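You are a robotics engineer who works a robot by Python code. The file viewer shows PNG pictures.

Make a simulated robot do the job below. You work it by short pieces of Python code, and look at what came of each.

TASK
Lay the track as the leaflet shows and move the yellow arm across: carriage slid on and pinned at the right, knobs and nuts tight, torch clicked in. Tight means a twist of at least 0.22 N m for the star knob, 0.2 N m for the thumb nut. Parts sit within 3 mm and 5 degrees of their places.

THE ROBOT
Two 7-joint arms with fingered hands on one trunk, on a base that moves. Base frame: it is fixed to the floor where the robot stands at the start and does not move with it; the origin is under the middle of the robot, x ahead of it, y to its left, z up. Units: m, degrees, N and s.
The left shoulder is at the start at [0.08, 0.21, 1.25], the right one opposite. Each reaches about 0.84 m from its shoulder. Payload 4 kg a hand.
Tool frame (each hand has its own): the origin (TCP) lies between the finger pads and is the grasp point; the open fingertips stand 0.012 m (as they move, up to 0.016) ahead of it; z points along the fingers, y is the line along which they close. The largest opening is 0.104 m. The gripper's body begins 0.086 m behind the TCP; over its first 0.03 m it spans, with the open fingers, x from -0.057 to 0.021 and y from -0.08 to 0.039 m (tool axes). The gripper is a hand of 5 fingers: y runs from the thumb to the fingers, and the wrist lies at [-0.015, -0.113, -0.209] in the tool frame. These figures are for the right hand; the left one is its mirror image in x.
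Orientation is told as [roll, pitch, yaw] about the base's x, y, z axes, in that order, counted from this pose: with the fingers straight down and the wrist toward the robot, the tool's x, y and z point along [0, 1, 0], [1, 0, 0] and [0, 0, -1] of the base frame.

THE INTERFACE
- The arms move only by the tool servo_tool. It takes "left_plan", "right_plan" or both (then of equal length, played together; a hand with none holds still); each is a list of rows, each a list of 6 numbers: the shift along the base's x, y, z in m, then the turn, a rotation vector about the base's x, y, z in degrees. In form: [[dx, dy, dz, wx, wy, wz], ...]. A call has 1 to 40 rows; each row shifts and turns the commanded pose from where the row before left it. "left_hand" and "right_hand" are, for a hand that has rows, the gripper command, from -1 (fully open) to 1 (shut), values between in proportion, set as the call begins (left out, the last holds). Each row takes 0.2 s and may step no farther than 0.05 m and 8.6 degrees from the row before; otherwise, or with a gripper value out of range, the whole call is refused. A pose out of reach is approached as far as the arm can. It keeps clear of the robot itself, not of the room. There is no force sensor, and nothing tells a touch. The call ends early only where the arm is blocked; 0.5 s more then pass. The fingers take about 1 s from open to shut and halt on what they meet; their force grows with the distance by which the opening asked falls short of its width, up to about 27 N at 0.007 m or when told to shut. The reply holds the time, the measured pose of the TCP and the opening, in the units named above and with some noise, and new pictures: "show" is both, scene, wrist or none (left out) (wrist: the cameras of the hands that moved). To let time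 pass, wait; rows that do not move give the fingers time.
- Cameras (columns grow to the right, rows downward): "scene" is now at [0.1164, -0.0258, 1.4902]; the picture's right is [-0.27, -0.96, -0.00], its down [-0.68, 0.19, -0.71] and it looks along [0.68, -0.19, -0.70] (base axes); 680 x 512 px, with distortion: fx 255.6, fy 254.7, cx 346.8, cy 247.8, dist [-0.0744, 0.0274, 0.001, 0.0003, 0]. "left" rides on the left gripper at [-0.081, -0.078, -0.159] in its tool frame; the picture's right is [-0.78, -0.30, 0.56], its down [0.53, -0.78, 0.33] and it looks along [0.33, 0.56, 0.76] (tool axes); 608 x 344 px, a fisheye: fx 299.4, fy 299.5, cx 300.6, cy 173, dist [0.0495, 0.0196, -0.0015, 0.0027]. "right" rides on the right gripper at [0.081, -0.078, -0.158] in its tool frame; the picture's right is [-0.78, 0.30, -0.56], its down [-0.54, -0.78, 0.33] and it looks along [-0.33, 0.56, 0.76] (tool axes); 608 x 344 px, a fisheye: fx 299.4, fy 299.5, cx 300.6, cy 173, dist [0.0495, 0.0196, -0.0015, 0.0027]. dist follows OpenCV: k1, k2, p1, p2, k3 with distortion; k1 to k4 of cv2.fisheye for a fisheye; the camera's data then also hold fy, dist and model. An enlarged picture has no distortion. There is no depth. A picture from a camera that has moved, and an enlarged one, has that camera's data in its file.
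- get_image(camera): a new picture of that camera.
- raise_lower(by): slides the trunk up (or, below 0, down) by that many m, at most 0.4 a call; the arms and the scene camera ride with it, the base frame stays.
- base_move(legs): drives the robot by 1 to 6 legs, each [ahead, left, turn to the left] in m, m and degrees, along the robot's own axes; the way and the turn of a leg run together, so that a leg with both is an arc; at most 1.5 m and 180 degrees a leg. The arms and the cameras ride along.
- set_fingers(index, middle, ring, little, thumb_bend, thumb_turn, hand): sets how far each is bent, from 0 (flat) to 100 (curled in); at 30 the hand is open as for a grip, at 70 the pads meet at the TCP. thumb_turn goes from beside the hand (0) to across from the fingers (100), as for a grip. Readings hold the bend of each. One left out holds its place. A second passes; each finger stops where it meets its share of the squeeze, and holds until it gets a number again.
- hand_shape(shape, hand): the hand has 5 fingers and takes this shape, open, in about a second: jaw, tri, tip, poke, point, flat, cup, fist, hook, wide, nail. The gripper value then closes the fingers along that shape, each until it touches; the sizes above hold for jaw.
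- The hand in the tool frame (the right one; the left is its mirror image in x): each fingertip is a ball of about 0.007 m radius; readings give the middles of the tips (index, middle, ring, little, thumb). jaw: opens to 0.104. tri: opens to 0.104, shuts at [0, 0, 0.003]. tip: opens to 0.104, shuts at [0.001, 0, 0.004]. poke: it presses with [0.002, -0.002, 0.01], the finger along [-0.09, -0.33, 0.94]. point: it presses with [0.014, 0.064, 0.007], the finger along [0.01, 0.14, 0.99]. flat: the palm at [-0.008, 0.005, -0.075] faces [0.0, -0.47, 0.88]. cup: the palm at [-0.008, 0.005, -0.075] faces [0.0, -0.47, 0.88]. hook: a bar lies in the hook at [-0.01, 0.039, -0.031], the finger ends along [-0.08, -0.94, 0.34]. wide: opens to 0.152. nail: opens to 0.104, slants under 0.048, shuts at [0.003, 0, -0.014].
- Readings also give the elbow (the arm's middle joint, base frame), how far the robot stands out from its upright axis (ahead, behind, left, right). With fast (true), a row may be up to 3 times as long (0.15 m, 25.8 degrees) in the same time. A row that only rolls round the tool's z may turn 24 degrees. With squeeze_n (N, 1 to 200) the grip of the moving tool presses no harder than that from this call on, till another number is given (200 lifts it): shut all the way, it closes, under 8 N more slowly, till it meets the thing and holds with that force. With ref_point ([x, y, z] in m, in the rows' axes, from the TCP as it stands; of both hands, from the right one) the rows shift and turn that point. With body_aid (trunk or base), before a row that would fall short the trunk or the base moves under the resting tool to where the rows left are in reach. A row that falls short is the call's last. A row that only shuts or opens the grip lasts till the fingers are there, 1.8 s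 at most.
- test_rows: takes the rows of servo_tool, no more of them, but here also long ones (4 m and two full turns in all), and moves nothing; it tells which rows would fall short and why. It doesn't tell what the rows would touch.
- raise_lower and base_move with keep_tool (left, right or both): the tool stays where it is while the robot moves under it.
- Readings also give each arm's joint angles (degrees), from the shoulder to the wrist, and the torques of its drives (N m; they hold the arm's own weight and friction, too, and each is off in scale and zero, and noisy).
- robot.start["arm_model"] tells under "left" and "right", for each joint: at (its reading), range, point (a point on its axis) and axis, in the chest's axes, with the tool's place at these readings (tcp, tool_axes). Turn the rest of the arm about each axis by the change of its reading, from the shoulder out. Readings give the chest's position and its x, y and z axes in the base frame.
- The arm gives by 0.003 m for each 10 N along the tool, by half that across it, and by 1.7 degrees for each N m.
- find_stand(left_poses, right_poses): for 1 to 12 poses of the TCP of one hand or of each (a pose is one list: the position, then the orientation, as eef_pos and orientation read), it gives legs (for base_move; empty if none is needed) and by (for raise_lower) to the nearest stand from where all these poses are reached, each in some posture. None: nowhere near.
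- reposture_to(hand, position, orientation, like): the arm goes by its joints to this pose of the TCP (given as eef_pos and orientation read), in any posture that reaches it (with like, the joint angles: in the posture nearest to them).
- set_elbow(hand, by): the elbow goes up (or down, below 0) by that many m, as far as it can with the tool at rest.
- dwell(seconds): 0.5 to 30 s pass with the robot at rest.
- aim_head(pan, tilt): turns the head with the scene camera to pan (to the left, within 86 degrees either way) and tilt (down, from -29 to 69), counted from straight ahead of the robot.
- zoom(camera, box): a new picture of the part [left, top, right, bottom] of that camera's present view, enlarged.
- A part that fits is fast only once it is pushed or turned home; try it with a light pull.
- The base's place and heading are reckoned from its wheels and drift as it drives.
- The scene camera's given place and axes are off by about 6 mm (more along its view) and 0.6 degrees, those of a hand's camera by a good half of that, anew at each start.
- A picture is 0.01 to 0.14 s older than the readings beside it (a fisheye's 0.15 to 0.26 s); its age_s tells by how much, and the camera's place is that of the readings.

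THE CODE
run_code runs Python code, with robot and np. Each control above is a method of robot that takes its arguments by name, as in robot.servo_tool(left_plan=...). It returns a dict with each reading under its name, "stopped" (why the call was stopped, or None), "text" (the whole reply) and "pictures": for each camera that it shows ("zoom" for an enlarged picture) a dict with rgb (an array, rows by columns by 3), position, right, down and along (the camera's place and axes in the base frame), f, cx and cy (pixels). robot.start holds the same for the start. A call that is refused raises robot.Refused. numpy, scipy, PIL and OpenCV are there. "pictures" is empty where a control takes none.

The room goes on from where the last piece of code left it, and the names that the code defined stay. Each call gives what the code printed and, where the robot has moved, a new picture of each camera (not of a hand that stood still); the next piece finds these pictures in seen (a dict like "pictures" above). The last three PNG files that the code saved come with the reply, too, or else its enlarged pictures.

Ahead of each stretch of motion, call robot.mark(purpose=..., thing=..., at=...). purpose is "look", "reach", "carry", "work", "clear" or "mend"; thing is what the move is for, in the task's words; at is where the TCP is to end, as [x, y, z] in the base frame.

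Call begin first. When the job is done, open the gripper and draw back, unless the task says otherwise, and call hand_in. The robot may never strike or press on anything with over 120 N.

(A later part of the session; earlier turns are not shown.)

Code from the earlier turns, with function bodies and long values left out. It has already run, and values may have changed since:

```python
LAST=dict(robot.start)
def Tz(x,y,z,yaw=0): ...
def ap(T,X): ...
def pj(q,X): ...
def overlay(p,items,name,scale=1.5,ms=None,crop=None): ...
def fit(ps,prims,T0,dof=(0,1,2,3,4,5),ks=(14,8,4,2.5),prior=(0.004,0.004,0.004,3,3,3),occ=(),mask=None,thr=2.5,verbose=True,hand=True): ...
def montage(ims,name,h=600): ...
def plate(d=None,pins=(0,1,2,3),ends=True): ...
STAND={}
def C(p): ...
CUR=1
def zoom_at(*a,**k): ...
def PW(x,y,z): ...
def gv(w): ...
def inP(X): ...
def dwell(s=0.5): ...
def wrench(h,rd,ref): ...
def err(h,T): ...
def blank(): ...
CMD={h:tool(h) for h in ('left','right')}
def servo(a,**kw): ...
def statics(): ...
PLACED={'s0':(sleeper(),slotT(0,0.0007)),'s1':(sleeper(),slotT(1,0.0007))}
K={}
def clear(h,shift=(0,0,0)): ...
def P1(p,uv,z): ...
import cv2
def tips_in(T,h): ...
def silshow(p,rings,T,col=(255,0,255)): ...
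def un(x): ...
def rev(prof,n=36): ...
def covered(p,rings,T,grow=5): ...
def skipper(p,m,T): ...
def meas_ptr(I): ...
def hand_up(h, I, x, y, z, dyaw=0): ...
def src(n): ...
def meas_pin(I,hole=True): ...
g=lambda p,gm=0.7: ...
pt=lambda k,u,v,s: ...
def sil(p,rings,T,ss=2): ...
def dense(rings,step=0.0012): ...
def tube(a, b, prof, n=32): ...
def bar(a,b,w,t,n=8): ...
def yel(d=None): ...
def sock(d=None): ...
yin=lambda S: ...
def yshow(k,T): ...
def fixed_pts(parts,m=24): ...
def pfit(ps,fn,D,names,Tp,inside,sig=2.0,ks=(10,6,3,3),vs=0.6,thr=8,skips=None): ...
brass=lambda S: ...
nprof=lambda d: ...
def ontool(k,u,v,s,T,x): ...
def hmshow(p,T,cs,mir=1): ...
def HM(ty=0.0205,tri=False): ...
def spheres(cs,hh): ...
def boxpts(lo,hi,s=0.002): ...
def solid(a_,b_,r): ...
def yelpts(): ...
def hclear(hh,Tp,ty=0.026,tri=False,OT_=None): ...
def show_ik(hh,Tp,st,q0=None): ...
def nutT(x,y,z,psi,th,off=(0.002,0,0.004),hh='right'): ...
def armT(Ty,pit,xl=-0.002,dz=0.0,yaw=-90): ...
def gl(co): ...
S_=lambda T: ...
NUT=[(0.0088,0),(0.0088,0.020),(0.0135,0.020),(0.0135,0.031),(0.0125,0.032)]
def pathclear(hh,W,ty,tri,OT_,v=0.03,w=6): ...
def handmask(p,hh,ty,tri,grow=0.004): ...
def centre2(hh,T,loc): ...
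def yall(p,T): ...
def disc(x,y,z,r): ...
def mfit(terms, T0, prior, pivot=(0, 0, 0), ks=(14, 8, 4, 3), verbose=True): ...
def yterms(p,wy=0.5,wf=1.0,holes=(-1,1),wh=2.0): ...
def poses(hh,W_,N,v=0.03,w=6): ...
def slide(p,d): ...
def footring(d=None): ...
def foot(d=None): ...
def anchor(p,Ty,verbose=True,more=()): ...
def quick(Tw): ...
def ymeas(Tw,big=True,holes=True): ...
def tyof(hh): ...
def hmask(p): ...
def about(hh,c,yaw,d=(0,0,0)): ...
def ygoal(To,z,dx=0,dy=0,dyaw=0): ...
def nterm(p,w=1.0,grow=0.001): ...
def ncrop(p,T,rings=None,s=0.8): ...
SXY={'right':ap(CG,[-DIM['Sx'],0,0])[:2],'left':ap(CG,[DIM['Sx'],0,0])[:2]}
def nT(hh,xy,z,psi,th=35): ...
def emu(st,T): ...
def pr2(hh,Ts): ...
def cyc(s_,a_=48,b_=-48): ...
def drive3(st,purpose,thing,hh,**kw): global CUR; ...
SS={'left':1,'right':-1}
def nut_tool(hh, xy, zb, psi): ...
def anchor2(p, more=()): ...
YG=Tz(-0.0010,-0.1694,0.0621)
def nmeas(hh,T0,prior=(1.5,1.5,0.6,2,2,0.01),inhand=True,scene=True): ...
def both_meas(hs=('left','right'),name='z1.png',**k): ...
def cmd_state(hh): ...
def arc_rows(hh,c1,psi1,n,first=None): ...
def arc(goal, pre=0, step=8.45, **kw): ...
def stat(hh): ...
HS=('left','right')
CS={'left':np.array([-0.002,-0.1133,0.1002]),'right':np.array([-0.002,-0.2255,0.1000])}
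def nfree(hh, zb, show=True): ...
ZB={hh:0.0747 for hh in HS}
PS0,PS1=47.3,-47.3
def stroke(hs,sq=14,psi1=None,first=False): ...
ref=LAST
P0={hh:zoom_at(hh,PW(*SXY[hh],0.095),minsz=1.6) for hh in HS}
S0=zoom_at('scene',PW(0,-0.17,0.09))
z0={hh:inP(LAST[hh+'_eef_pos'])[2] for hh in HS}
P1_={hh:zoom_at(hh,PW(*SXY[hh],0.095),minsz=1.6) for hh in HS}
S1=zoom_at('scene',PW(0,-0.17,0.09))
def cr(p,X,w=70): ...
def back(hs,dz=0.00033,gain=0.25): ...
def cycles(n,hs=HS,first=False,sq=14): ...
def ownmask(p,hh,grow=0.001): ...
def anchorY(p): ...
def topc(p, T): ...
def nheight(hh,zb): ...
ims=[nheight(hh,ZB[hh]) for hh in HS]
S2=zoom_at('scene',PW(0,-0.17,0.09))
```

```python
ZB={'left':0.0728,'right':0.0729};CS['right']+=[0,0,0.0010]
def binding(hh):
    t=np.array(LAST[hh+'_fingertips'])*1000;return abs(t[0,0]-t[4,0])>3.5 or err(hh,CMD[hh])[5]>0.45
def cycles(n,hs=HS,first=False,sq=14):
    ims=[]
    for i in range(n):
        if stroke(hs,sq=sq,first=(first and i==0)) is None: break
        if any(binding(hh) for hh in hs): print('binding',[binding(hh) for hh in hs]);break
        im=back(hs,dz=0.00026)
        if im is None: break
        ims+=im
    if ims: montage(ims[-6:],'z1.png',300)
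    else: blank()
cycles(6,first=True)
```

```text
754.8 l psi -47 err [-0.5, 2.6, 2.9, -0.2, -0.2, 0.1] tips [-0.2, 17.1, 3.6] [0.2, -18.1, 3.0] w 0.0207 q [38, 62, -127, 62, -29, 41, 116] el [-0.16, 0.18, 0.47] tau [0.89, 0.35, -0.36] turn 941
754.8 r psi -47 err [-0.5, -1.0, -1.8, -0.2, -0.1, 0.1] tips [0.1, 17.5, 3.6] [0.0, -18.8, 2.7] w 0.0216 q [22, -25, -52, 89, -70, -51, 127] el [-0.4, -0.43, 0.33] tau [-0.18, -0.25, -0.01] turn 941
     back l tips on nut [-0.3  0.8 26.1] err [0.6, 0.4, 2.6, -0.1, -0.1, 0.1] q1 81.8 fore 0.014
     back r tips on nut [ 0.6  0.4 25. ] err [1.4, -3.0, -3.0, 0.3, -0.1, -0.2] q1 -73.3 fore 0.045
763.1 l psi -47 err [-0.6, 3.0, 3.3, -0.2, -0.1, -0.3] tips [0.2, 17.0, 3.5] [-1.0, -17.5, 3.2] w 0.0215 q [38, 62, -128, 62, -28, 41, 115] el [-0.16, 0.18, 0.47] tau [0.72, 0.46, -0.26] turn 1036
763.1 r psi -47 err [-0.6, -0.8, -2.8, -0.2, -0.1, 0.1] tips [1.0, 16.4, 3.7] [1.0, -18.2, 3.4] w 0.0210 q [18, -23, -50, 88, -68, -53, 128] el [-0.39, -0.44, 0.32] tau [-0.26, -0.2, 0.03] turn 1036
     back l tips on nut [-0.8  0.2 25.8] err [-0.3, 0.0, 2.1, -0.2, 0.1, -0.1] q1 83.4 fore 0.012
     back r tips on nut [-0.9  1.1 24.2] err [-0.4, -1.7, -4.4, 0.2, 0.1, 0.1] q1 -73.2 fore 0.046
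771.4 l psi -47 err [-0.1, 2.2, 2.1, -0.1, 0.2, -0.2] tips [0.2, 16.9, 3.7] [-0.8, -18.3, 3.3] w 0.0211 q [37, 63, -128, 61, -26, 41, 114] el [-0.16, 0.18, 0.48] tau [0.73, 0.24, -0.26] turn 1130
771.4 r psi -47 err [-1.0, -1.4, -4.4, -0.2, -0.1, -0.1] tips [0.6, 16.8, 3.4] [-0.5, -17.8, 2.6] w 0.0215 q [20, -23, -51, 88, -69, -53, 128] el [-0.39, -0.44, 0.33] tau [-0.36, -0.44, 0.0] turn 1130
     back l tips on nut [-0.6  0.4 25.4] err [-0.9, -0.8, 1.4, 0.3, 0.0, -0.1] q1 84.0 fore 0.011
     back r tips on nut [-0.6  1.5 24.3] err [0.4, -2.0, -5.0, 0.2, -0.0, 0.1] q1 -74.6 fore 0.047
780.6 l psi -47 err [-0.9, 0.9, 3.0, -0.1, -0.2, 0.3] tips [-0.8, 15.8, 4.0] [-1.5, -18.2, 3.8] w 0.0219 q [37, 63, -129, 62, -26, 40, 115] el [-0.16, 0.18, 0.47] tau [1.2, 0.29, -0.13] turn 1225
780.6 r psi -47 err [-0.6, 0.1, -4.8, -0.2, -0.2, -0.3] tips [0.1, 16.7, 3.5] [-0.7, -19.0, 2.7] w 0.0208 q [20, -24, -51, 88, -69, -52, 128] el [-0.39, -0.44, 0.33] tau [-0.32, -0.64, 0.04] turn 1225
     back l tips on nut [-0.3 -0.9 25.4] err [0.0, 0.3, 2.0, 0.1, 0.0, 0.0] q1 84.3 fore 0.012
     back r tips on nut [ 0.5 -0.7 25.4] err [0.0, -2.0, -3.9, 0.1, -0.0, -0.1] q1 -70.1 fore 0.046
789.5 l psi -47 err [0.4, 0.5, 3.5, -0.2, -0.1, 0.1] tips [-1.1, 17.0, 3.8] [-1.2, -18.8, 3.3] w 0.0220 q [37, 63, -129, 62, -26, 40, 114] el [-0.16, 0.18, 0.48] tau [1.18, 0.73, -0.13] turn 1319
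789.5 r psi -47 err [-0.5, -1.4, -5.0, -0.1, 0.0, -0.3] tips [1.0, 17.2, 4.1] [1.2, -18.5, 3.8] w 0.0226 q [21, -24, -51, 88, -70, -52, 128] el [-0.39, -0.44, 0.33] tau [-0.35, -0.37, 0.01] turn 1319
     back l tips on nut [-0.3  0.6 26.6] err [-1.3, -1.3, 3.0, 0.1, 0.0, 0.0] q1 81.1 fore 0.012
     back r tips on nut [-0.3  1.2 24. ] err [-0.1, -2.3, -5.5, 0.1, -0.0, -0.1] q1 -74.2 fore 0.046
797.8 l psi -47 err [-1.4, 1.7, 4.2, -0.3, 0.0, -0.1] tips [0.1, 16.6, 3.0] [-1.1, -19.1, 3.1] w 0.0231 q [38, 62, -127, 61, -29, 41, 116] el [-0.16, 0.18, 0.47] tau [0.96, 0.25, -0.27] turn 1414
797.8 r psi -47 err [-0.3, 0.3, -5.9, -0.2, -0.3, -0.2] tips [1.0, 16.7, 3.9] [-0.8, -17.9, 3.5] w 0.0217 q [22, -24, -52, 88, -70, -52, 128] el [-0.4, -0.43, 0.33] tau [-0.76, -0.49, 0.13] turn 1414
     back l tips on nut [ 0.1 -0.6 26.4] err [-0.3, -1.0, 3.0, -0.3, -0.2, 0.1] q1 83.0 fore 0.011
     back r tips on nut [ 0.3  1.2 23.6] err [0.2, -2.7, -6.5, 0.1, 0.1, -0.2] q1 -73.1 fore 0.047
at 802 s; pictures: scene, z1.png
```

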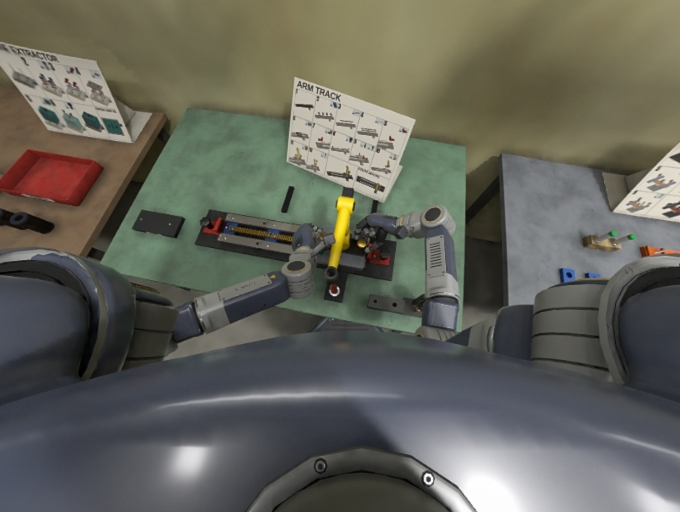

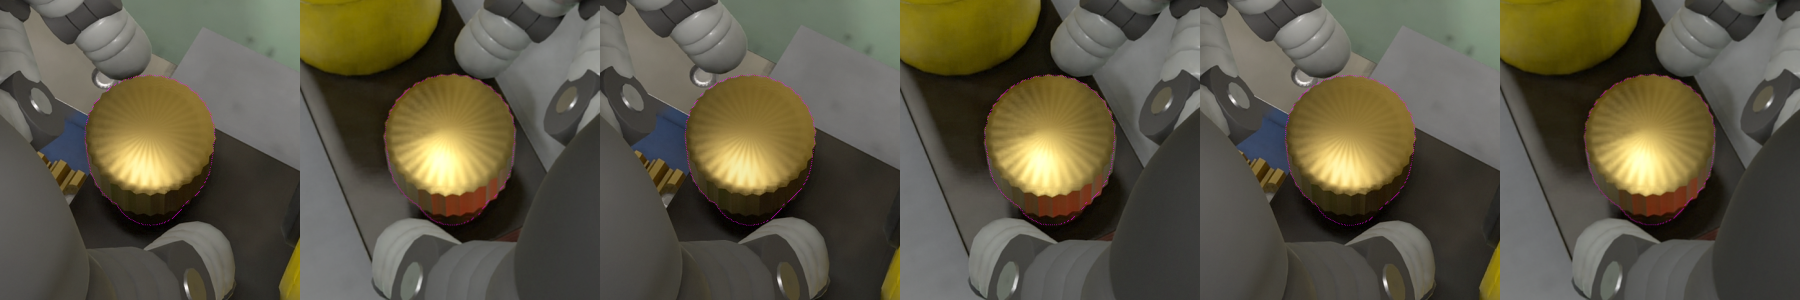

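```python
ims=[nheight(hh,ZB[hh]) for hh in HS];print(ZB)
CS['right']+=[0,-0.0006,0.0015]
cycles(3,first=True)
```

```text
anchor [0. 0. 0.] left outline fit [ 0.45 -1.9  72.46] by top centre z 70.72 across 1.81
anchor [ 0.36 -1.89  0.07] right outline fit [ 0.52 -0.18 71.96] by top centre z 71.78 across 0.38
{'left': 0.07124000000000003, 'right': 0.07134000000000003}
806.7 l psi -47 err [-0.8, 1.8, 4.0, -0.3, -0.1, -0.1] tips [-1.2, 18.5, 3.6] [-0.1, -18.4, 3.3] w 0.0231 q [38, 62, -127, 62, -29, 41, 116] el [-0.17, 0.18, 0.47] tau [1.37, 0.66, -0.18] turn 1509
806.7 r psi -47 err [-1.0, 1.2, -5.0, -0.0, -0.2, 0.0] tips [0.6, 16.3, 4.2] [-0.2, -18.0, 2.9] w 0.0200 q [22, -25, -51, 88, -70, -51, 128] el [-0.4, -0.43, 0.33] tau [-0.67, -0.79, 0.09] turn 1509
     back l tips on nut [-0.9  0.1 26.8] err [-1.3, -0.1, 2.6, 0.2, -0.1, 0.0] q1 83.4 fore 0.011
     back r tips on nut [-0.  -0.3 24.2] err [-0.0, -1.2, -6.7, 0.1, -0.0, -0.1] q1 -72.1 fore 0.045
815.1 l psi -47 err [-1.4, -0.8, 4.5, -0.1, 0.1, 0.1] tips [-1.5, 15.9, 3.1] [-3.0, -18.1, 2.8] w 0.0207 q [37, 63, -129, 62, -26, 40, 115] el [-0.16, 0.18, 0.47] tau [0.91, 0.0, -0.43] turn 1603
815.1 r psi -47 err [-0.8, 1.2, -6.1, 0.3, -0.2, 0.3] tips [-0.7, 17.0, 3.5] [-2.4, -17.3, 3.5] w 0.0185 q [23, -25, -52, 88, -70, -50, 127] el [-0.4, -0.43, 0.33] tau [-0.5, -0.96, 0.1] turn 1603
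     back l tips on nut [-0.7 -0.6 27.1] err [-0.5, -0.8, 3.2, 0.2, -0.1, 0.2] q1 83.7 fore 0.011
     back r tips on nut [-0.7 -0.9 25.1] err [-0.6, -2.6, -6.8, 0.0, -0.1, 0.0] q1 -71.5 fore 0.043
823.6 l psi -47 err [-10.7, -7.9, 4.0, -0.6, 0.0, -0.5] tips [-1.8, 6.3, 1.3] [-4.1, -11.6, 0.9] w 0.0150 q [37, 62, -129, 62, -26, 40, 114] el [-0.16, 0.18, 0.47] tau [1.16, -1.39, -0.33] turn 1698
823.6 r psi -47 err [-6.7, -5.7, -6.6, 0.2, 0.3, -0.3] tips [0.9, 10.7, 3.0] [-3.6, -9.9, -0.5] w 0.0168 q [22, -25, -50, 88, -70, -50, 127] el [-0.4, -0.43, 0.34] tau [-0.8, 2.74, 0.4] turn 1698
binding [np.False_, np.True_]
at 824 s; pictures: scene, right, left, z1.png
```

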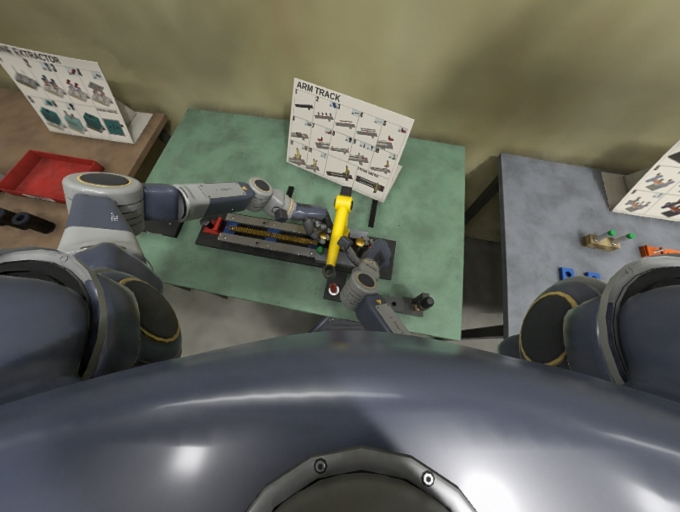

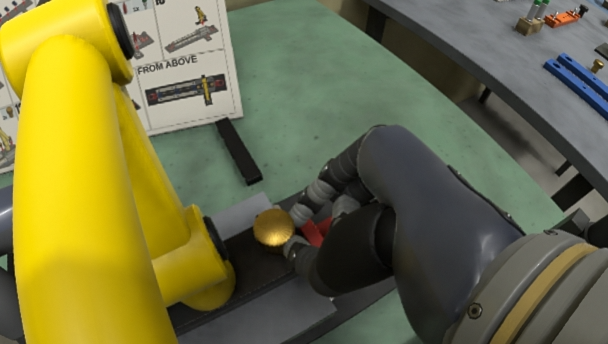

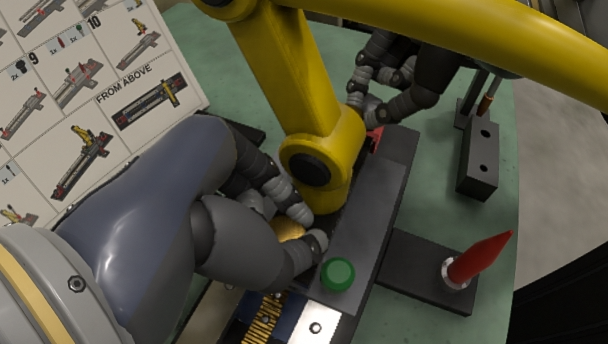

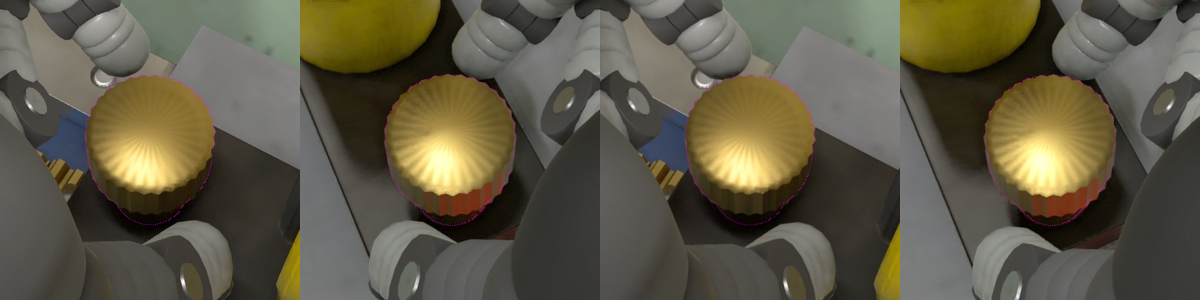

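```python
r=servo({hh+'_plan':[[0.]*6]*2 for hh in HS},left_hand=gv(0.038),right_hand=gv(0.038));dwell()
ims=[]
for hh in HS:
    T,t,im=nfree(hh,0.0701);print(stat(hh),'tau',LAST[hh+'_joint torques'],'\n   tips on nut',t);ims.append(im)
ps=[zoom_at('scene',PW(x_,y_,0),minsz=1.3) for x_,y_ in((0,0.3),(-0.1,-0.17),(0,-0.3))]
T=fit(ps,plate(),STAND[CUR],dof=(0,1,5),ks=(14,8,4,2.5),prior=(0.01,0.01,0.01,1,1,1),occ=[(STAND[CUR]@T_,m) for m,T_ in PLACED.values()])
montage(ims,'z1.png',450);montage([overlay(p_,[(m,STAND[CUR]@t_) for m,t_ in statics()],None) for p_ in ps[:2]],'z2.png',600)
```

```text
l psi -47 err [-0.8, -1.1, 2.5, -0.4, -0.1, 0.3] tips [0.1, 26.9, 4.5] [-0.2, -27.5, 2.8] w 0.0376 q [37, 62, -129, 61, -26, 40, 114] el [-0.16, 0.18, 0.47] tau [0.0, 9.76, 3.46, 2.36, 0.65, 0.49, -0.26] 
   tips on nut [-0.2 -5.2 25. ]
r psi -47 err [-0.6, -2.9, -7.5, 0.1, 0.1, -0.2] tips [0.7, 26.3, 3.6] [-0.1, -26.9, 2.4] w 0.0373 q [22, -25, -51, 88, -70, -50, 128] el [-0.4, -0.44, 0.33] tau [-0.12, -2.95, -2.4, 6.34, -0.48, 0.01, 0.11] 
   tips on nut [-0.7  -5.55 24.95]
fit [('scene', 200, 0.98), ('scene', 126, 0.7), ('scene', 59, 0.39)] sd [0.04, 0.12, 0.02] moved [-0.66, 0.71, -0.0, 0.0, 0.0, 0.49]
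at 826 s; pictures: scene, right, left, z1.png, z2.png
```

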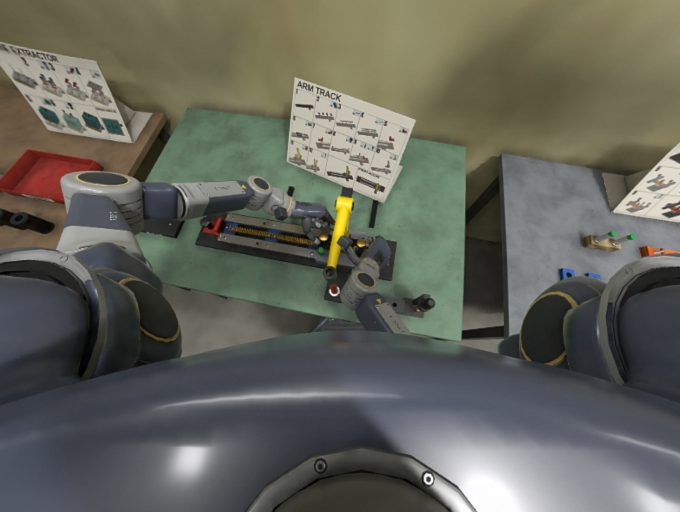

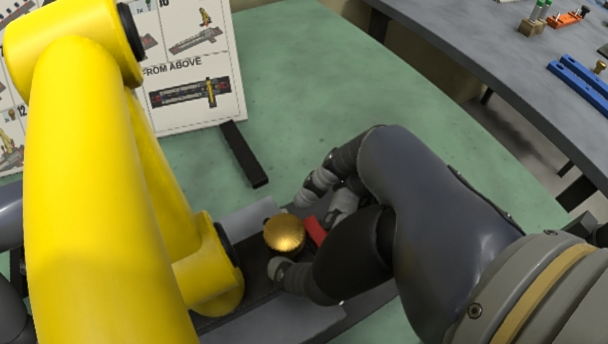

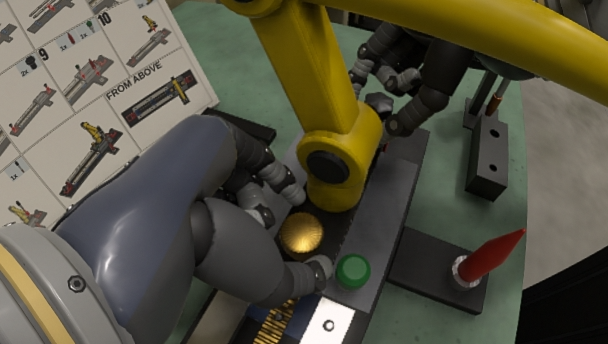

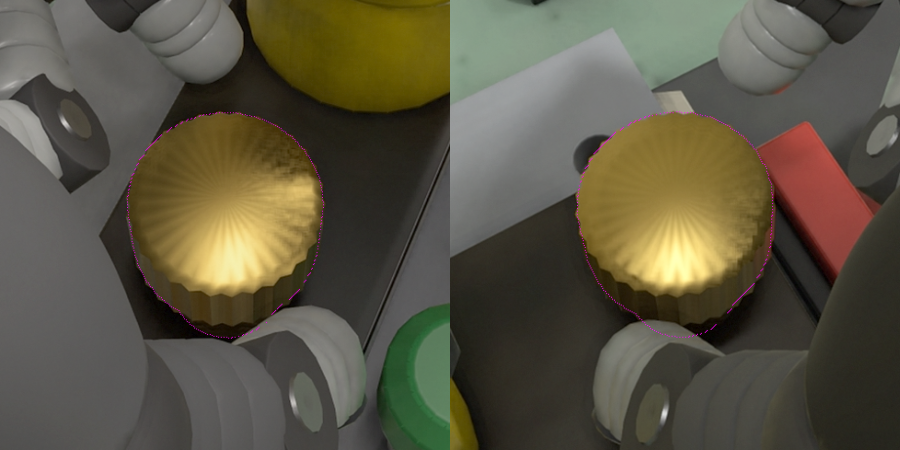

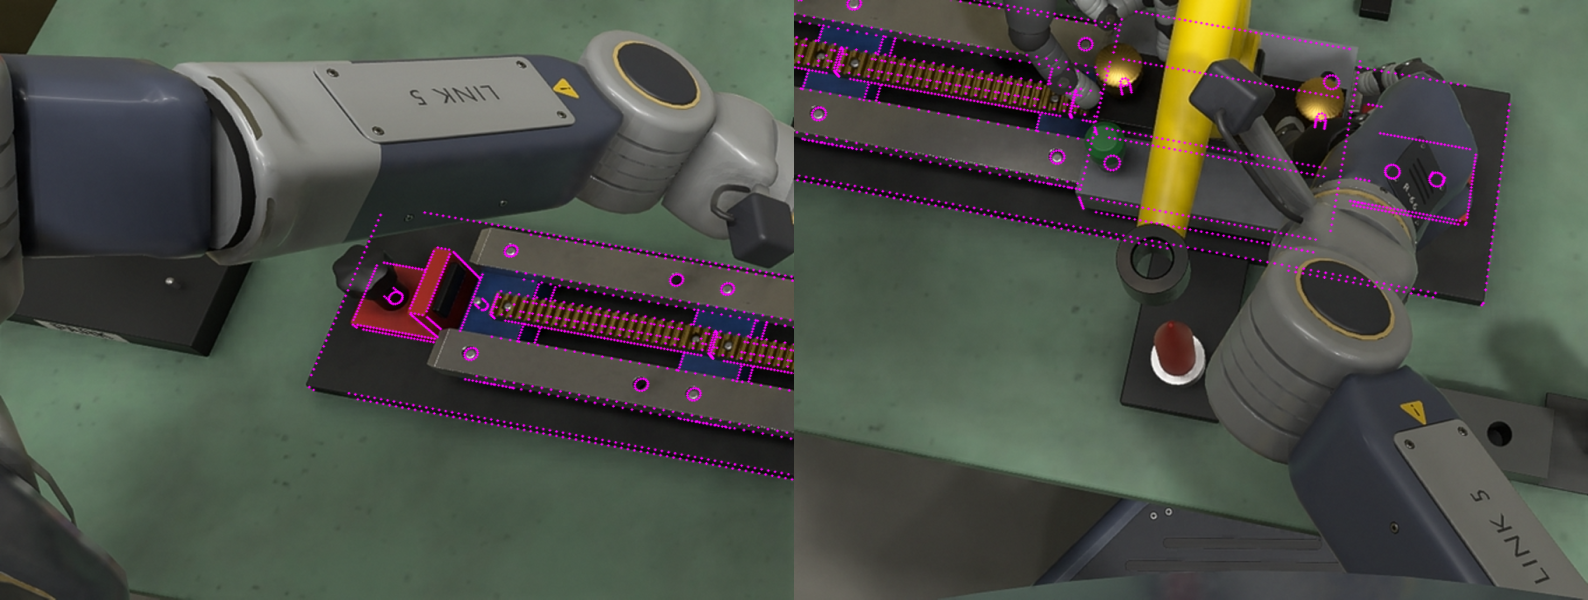

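```python
def knurl(p,T,n=None):
    th=np.linspace(0,2*np.pi,720,endpoint=False);im=np.log(p['rgb'].astype(np.float32).sum(2)+10);S=0
    u=topc(p,T);u0=pj(C(p),ap(T,[[0,0,0.032]]))[0];Rp=STAND[CUR][:3,:3]
    for r_ in np.linspace(0.007,0.012,8):
        U=pj(C(p),ap(T,[0,0,0.032])+np.c_[r_*np.cos(th),r_*np.sin(th),0*th]@Rp.T)+u-u0;S=S+cv2.remap(im,U[:,None,0].astype(np.float32),U[:,None,1].astype(np.float32),cv2.INTER_LINEAR)[:,0]
    from scipy.ndimage import gaussian_filter1d as gf
    S=S-gf(S,12,mode='wrap');S=S/np.sqrt(gf(S**2,30,mode='wrap')+1e-4);F=np.fft.rfft(S);n=n or 18+np.abs(F[18:50]).argmax()
    return n,round(float(np.degrees(-np.angle(F[n]))/n%(360/n)),1),round(float(abs(F[n])/360),2)
def ncheck(hh,zb=0.0701):
    T0=STAND[CUR]@Tz(SXY[hh][0],SXY[hh][1],zb);pn=zoom_at(hh,ap(T0,[0,0,0.022]),minsz=1.2)
    T=mfit([(pn,rev(NUT),brass,ownmask(pn,hh),1.0,6)],T0,(3,3,0.3,0.05,0.05,0.01),(0,0,0.026),ks=(30,15,6,3),verbose=False)
    t=tips_in(T,hh)[[0,2]].mean(0);return T,t,knurl(pn,T),ncrop(pn,T,s=1.0)
G_={}
for hh in HS:
    T,t,kn,im=ncheck(hh);print(hh,t,kn);c_=cmd_state(hh)[0];G_[hh]=((c_-(t-[0,0,26])/1000)*0.55+CS[hh]*0.45,-5)
print(G_,CS)
r=arc(G_);dwell();ims=[]
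for hh in HS:
    T,t,kn,im=ncheck(hh);print(stat(hh),'\n   ',t,kn);ims.append(im)
montage(ims,'z1.png',450)
```

```text
left [-0.2 -5.2 25. ] (np.int64(30), 5.7, 0.8)
right [-0.9  -5.55 25.15] (np.int64(30), 2.7, 0.99)
{'left': (array([ 0.0008, -0.1105,  0.0942]), -5), 'right': (array([ 0.0011, -0.2252,  0.1037]), -5)} {'left': array([ 0.0007, -0.1127,  0.0943]), 'right': array([ 0.001 , -0.2271,  0.1037])}
l psi -5 err [-1.9, -0.6, 4.0, -0.2, 0.0, -0.2] tips [0.1, 26.9, 4.5] [-0.2, -27.5, 2.8] w 0.0376 q [59, 57, -136, 86, -20, -3, 122] el [-0.26, 0.21, 0.45] 
    [-0.75 -1.8  27.25] (np.int64(30), 5.3, 0.81)
r psi -5 err [-1.3, -3.5, -8.0, -0.2, -0.0, 0.0] tips [0.7, 26.3, 3.6] [-0.1, -26.9, 2.4] w 0.0373 q [-24, -22, 0, 95, -4, -25, 54] el [-0.36, -0.52, 0.33] 
    [-0.25 -2.4  25.25] (np.int64(30), 2.7, 1.01)
at 829 s; pictures: scene, right, left, z1.png
```

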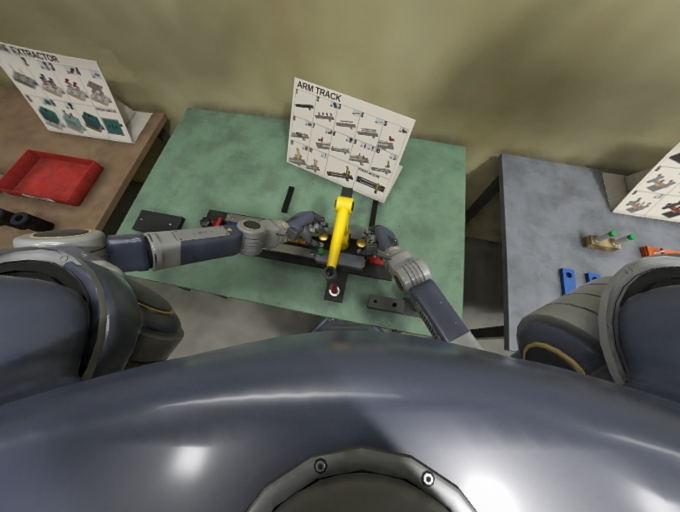

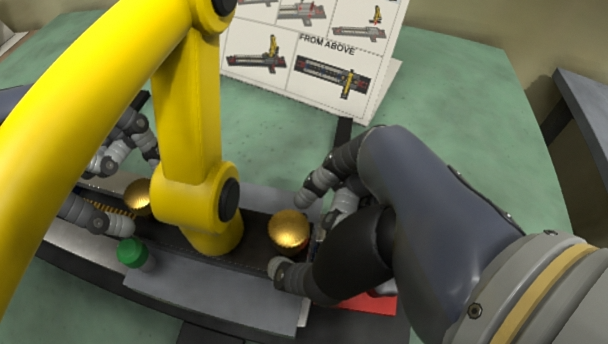

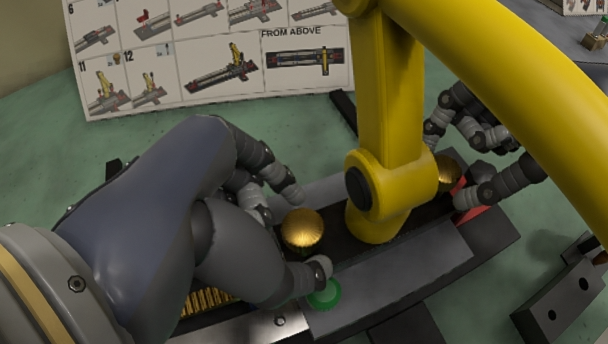

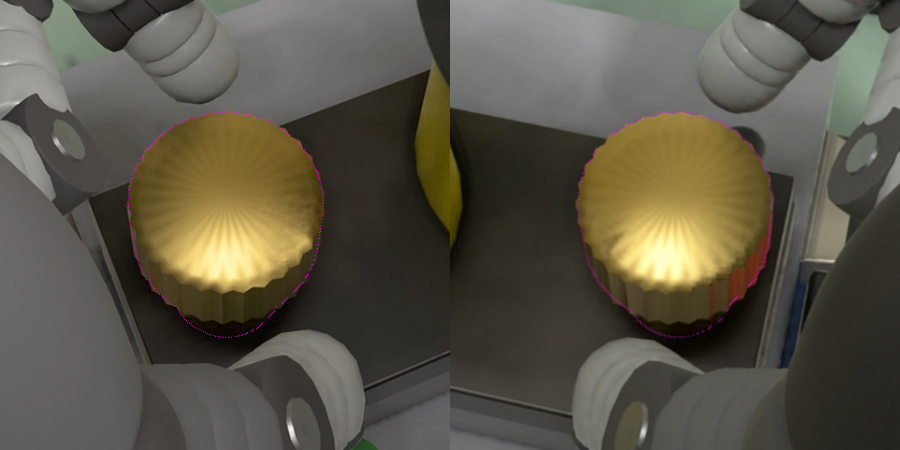

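```python
servo({'left_plan':[[0,0,0,0,0,0.]]+[[*map(float,STAND[CUR][:3,:3]@[0.0004,0.0021,-0.0013]),0,0,0]],'right_plan':[[0,0,0,0,0,0.]]+[[*map(float,STAND[CUR][:3,:3]@[0.0,0.0027,0.0008]),0,0,0]]})
r=servo({hh+'_plan':[[0.]*6] for hh in HS},left_hand=1,right_hand=1,squeeze_n=24);ref=LAST
def report(hs):
    ims=[]
    for hh in hs:
        T,t,kn,im=ncheck(hh);ims.append(im);ft=np.array(LAST[hh+'_fingertips'])[[0,4]]*1000;F,M=wrench(hh,LAST,ref)
        print(hh[0],'psi %.0f'%cmd_state(hh)[1],'knurl',kn[1:],'tips on nut',t.round(1),'x',ft[:,0].round(1),'err',err(hh,CMD[hh]).round(1).tolist(),'tau',LAST[hh+'_joint torques'][4:],'F',F.round(0),'Mz %.2f'%M[2])
    return ims
ims=report(HS)
for i in range(3):
    arc({hh:(cmd_state(hh)[0],cmd_state(hh)[1]-4.5) for hh in HS});ims+=report(HS)
montage(ims[-4:],'z1.png',400)
```

```text
l psi -5 knurl (5.5, 0.8) tips on nut [-1.   0.5 26.4] x [ 0.2 -0.2] err [-1.0, -0.9, 4.5, -0.2, -0.1, -0.2] tau [-0.21, 0.44, -0.3] F [0. 0. 0.] Mz 0.00
r psi -5 knurl (3.1, 1.02) tips on nut [-1.6  0.2 25. ] x [-0.5 -0.1] err [-0.5, -3.6, -8.6, -0.2, -0.0, 0.0] tau [0.26, 1.11, 0.07] F [0. 0. 0.] Mz 0.00
l psi -10 knurl (4.3, 0.68) tips on nut [-0.5 -0.1 25.4] x [ 0.2 -1.8] err [-1.4, -0.3, 2.8, -0.1, 0.0, 0.5] tau [0.01, 0.84, -0.31] F [-3.  0. -4.] Mz 0.41
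r psi -10 knurl (1.8, 1.05) tips on nut [-1.   0.4 25. ] x [-0.5 -1. ] err [-0.2, -1.2, -7.9, -0.2, 0.3, 0.3] tau [0.22, 0.79, 0.07] F [ 2. -4. -0.] Mz 1.22
l psi -14 knurl (4.6, 0.73) tips on nut [-0.2 -0.1 25.6] x [ 0.2 -3.2] err [-1.2, -0.3, 2.6, -0.1, -0.3, 0.6] tau [0.02, 1.24, -0.35] F [ 2.  0. -5.] Mz -0.04
r psi -14 knurl (2.2, 0.99) tips on nut [-1.5  0.6 25.4] x [-0.5 -2.2] err [-0.3, -1.1, -7.7, -0.1, 0.2, 0.4] tau [-0.02, 0.86, 0.12] F [ 0. -4.  2.] Mz 1.52
l psi -19 knurl (3.8, 0.72) tips on nut [-0.4  0.5 26.4] x [ 0.2 -3.2] err [-0.1, 0.3, 3.4, -0.3, -0.3, 0.6] tau [0.05, 1.49, -0.22] F [-4.  2. -6.] Mz 1.31
r psi -18 knurl (1.6, 1.12) tips on nut [-1.6  0.6 25.6] x [-0.5 -2.8] err [0.3, -1.7, -7.3, -0.0, -0.2, 0.3] tau [-0.13, 0.35, 0.13] F [ 0. -6.  3.] Mz 2.11
at 833 s; pictures: scene, right, left, z1.png
```

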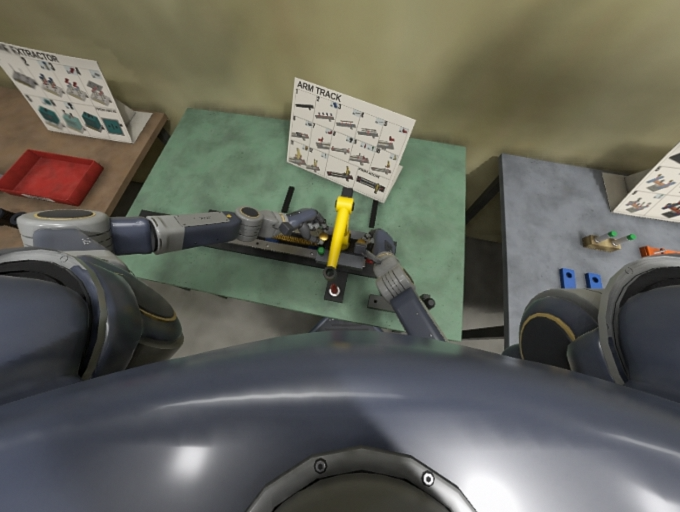

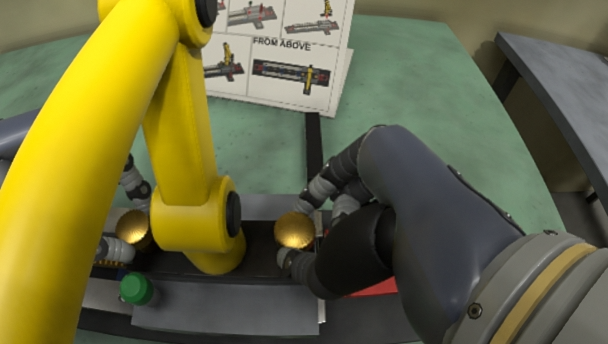

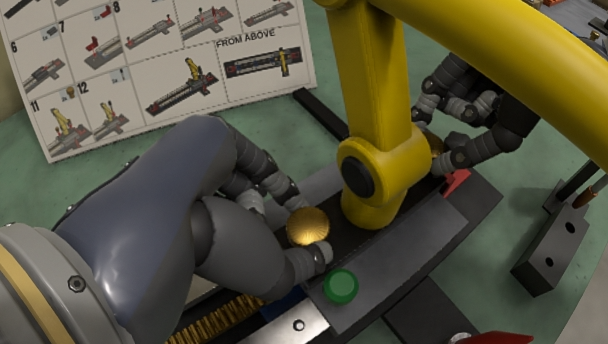

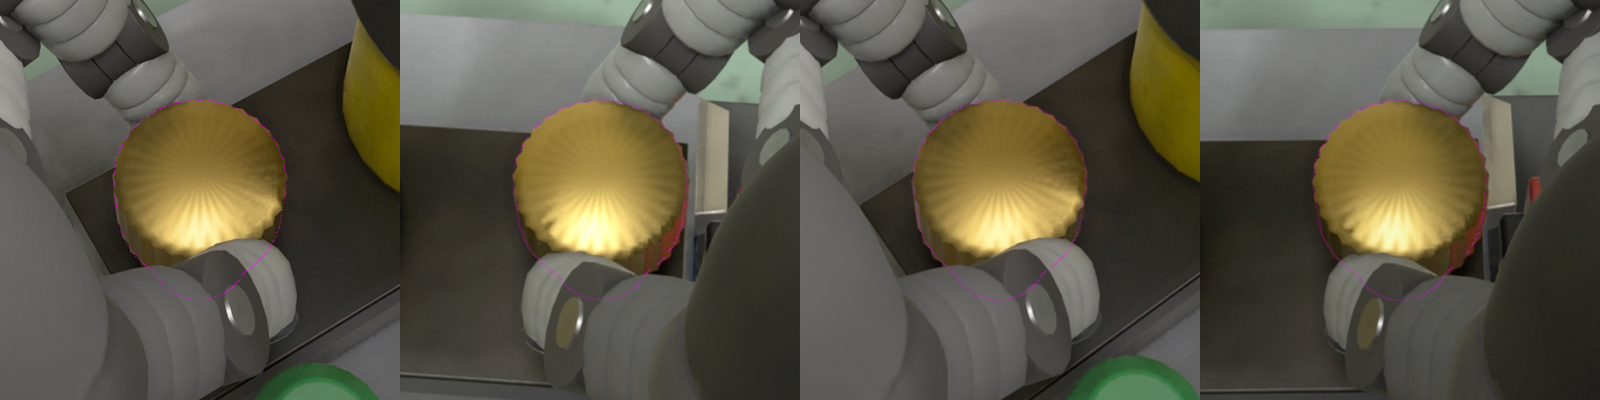

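```python
for i in range(3):
    arc({hh:(cmd_state(hh)[0],cmd_state(hh)[1]-4.5) for hh in HS});ims+=report(HS)
    if max(np.abs(tips_in(ncheck(hh)[0],hh)[[0,2]].mean(0)[:2]).max() for hh in HS)>4: break
montage(ims[-4:],'z1.png',400)
```

```text
l psi -23 knurl (2.0, 0.74) tips on nut [-0.5  0.  26.6] x [ 0.2 -3.2] err [-0.3, -1.9, 3.7, -0.0, -0.5, 0.5] tau [-0.1, 1.05, -0.42] F [-6. -2. -0.] Mz 1.64
r psi -23 knurl (11.8, 1.07) tips on nut [-1.5  0.8 25.4] x [-0.5 -2.8] err [0.2, -1.8, -7.5, 0.0, 0.2, 0.3] tau [-0.25, -0.01, 0.22] F [  8. -10.   5.] Mz 4.75
l psi -28 knurl (2.4, 0.84) tips on nut [-1.9 -1.1 27.5] x [ 0.2 -3.2] err [-1.6, -3.0, 4.5, -0.1, 0.0, 0.2] tau [-0.08, 0.86, -0.54] F [-3. -6. -0.] Mz 1.02
r psi -27 knurl (9.2, 1.01) tips on nut [-1.5  0.4 25.4] x [-0.5 -2.7] err [0.2, -2.5, -7.8, 0.2, -0.1, 0.7] tau [-0.16, -0.03, 0.22] F [ 5. -7.  4.] Mz 3.42
l psi -32 knurl (0.9, 0.83) tips on nut [-2.2 -1.3 26.2] x [ 0.2 -2.3] err [-1.6, -3.0, 3.4, -0.3, -0.1, 0.5] tau [0.0, 0.55, -0.54] F [-6. -5. -2.] Mz 1.34
r psi -32 knurl (5.4, 0.97) tips on nut [-1.8  0.2 26. ] x [-0.5 -2.7] err [-1.3, -2.5, -7.2, 0.1, 0.2, 0.6] tau [-0.21, 0.23, 0.35] F [ 6. -8. -0.] Mz 3.42
at 836 s; pictures: scene, right, left, z1.png
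```

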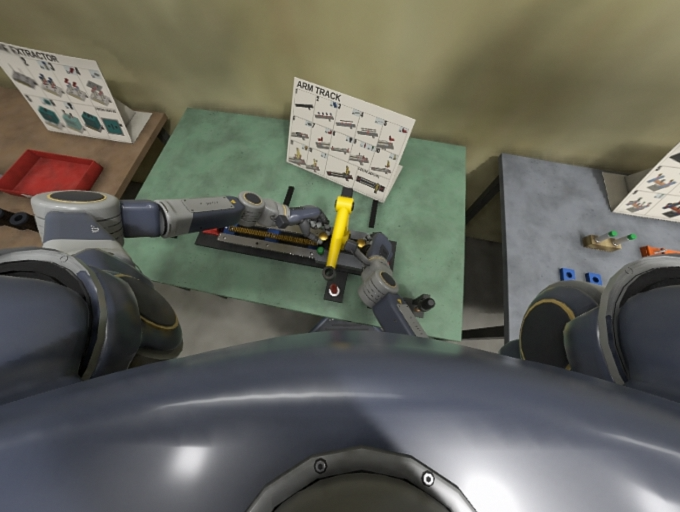

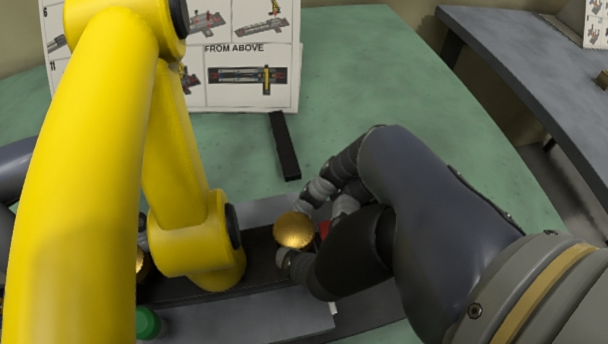

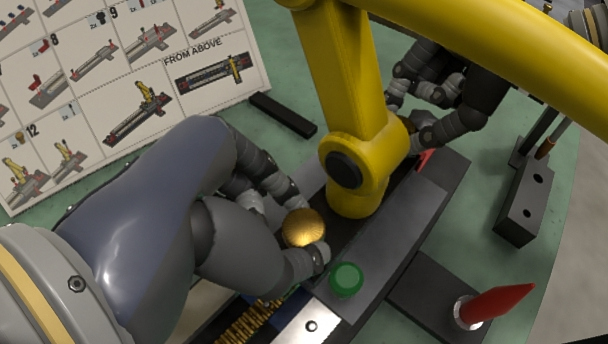

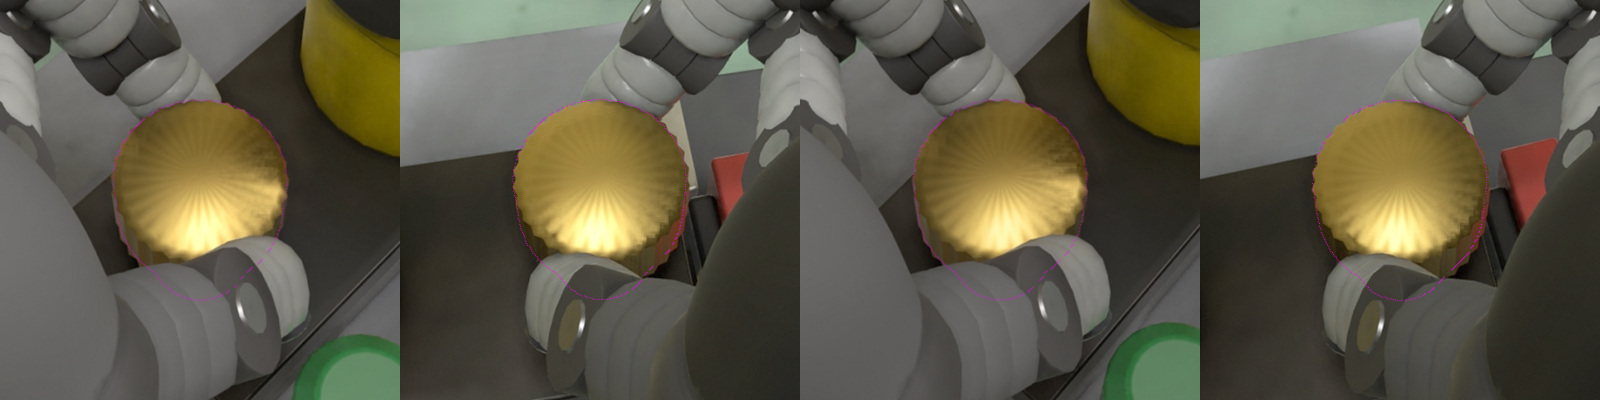

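```python
corr={'left':np.array([0.0012,0.0013,0]),'right':np.array([0.0005,0,0])}
for i in range(2):
    arc({hh:(cmd_state(hh)[0]+corr[hh],cmd_state(hh)[1]-5) for hh in HS},squeeze_n=200,left_hand=1,right_hand=1);ims+=report(HS)
dwell();ims+=report(HS)
montage(ims[-2:],'z1.png',400)
```

```text
l psi -37 knurl (11.1, 0.85) tips on nut [-1.9 -1.2 26.2] x [ 0.2 -2.5] err [-3.0, -3.7, 3.5, -0.5, -0.3, 0.6] tau [-0.25, 0.69, -0.59] F [-9. -8.  3.] Mz 1.82
r psi -37 knurl (1.9, 1.14) tips on nut [-1.3  0.8 26.5] x [ 1.  -2.7] err [-1.8, -2.6, -7.2, 0.1, 0.2, 0.7] tau [-0.42, 0.16, 0.42] F [  1. -12.   0.] Mz 4.01
l psi -42 knurl (11.6, 0.88) tips on nut [-1.1  0.2 26.4] x [ 0.2 -2.5] err [-3.2, -3.3, 3.5, -0.5, 0.0, 0.7] tau [-0.09, 0.72, -0.6] F [-14.  -6.   3.] Mz 2.77
r psi -42 knurl (10.7, 0.86) tips on nut [-1.4  1.4 26.6] x [ 1.  -2.5] err [-2.1, -2.4, -7.1, 0.1, 0.2, 0.8] tau [-0.66, 0.11, 0.5] F [ -2. -18.   1.] Mz 5.03
l psi -42 knurl (11.5, 0.79) tips on nut [-0.9  0.  26.3] x [ 0.2 -2.5] err [-3.1, -3.2, 3.5, -0.5, 0.0, 0.7] tau [-0.02, 0.55, -0.53] F [-10.  -6.   0.] Mz 1.87
r psi -42 knurl (10.8, 0.91) tips on nut [-0.7  1.1 26.8] x [ 1. -2.] err [-2.1, -2.5, -7.2, 0.1, 0.2, 0.8] tau [-0.81, 0.24, 0.59] F [  1. -14.   1.] Mz 4.33
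at 838 s; pictures: scene, right, left, z1.png
```

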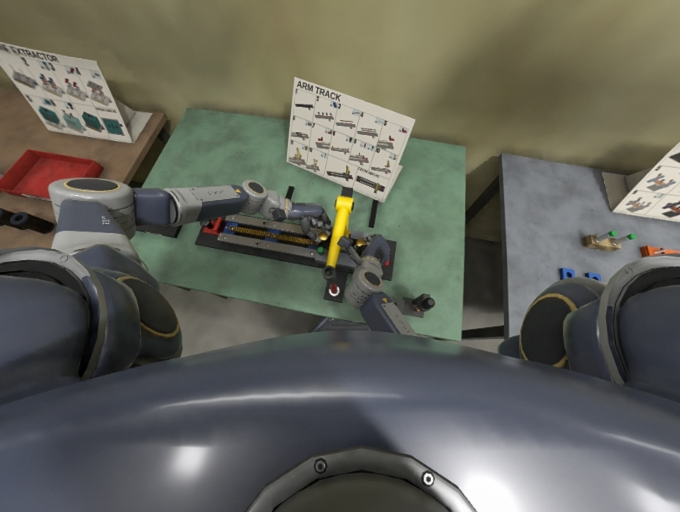

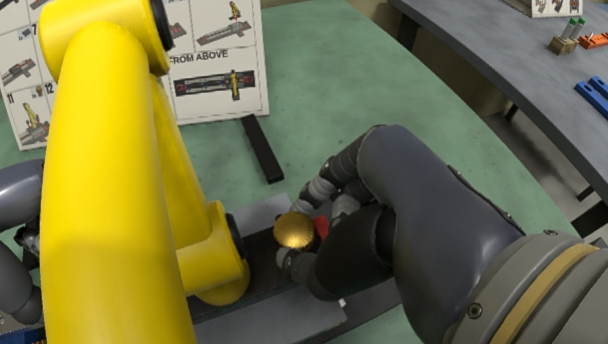

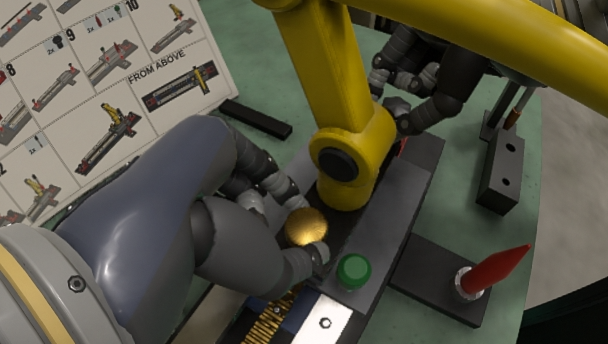

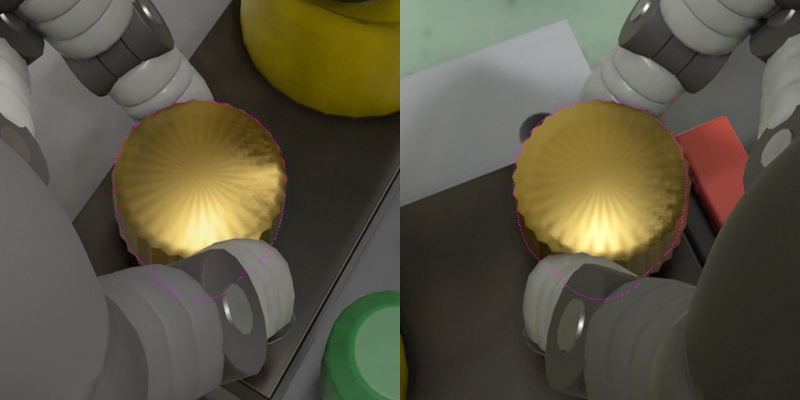

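```python
robot.mark(purpose='clear',thing='thumb nuts',at=CMD['left'][:3,3].tolist())
r=servo({hh+'_plan':[[0.]*6]*2 for hh in HS},left_hand=gv(0.040),right_hand=gv(0.040));dwell()
ims=report(HS)
K['torch_s21']=zoom_at('scene',np.array([PW(-0.15,-0.435,0.17),PW(-0.15,-0.435,0),PW(-0.10,-0.435,0)]))
K['torch_l21']=zoom_at('left',np.array([PW(-0.15,-0.435,0.17),PW(-0.15,-0.435,0),PW(-0.10,-0.435,0)]))
for k in K:
    if k.startswith('torch') or k.startswith('holder'): print(k,K[k]['rgb'].shape,K[k].get('stand'))
montage([g(K[k],0.6) for k in('torch_l18','torch_l19','torch_l21')],'z1.png',608);montage([g(K[k],0.6) for k in('torch_s17','torch_s20')],'z2.png',513)
```

```text
l psi -42 knurl (0.5, 0.81) tips on nut [ 2.2  4.7 27.2] x [-0.8  0.4] err [-0.9, -0.7, 4.8, -0.2, 0.2, 0.2] tau [0.61, 0.5, -0.34] F [-9. -2. -0.] Mz 1.42
r psi -42 knurl (11.3, 0.89) tips on nut [ 1.4  1.7 27. ] x [0.4 0.1] err [-0.2, -2.5, -7.3, 0.0, 0.0, 0.0] tau [-0.39, 0.15, 0.09] F [  6. -14.   0.] Mz 4.02
holder_r (608, 608, 3) 2
holder_s (513, 680, 3) 4
holder_l (608, 608, 3) 4
holder_l8 (608, 608, 3) 8
holder_s8 (513, 680, 3) 8
holder_r8 (608, 608, 3) 8
holder_s9 (513, 680, 3) 10
holder_r12 (608, 608, 3) 12
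torch_s17 (513, 680, 3) 12
torch_l18 (608, 608, 3) 12
torch_l19 (608, 608, 3) 12
torch_s20 (513, 680, 3) 13
torch_s21 (513, 680, 3) 13
torch_l21 (608, 608, 3) 13
at 840 s; pictures: scene, right, left, z1.png, z2.png
```

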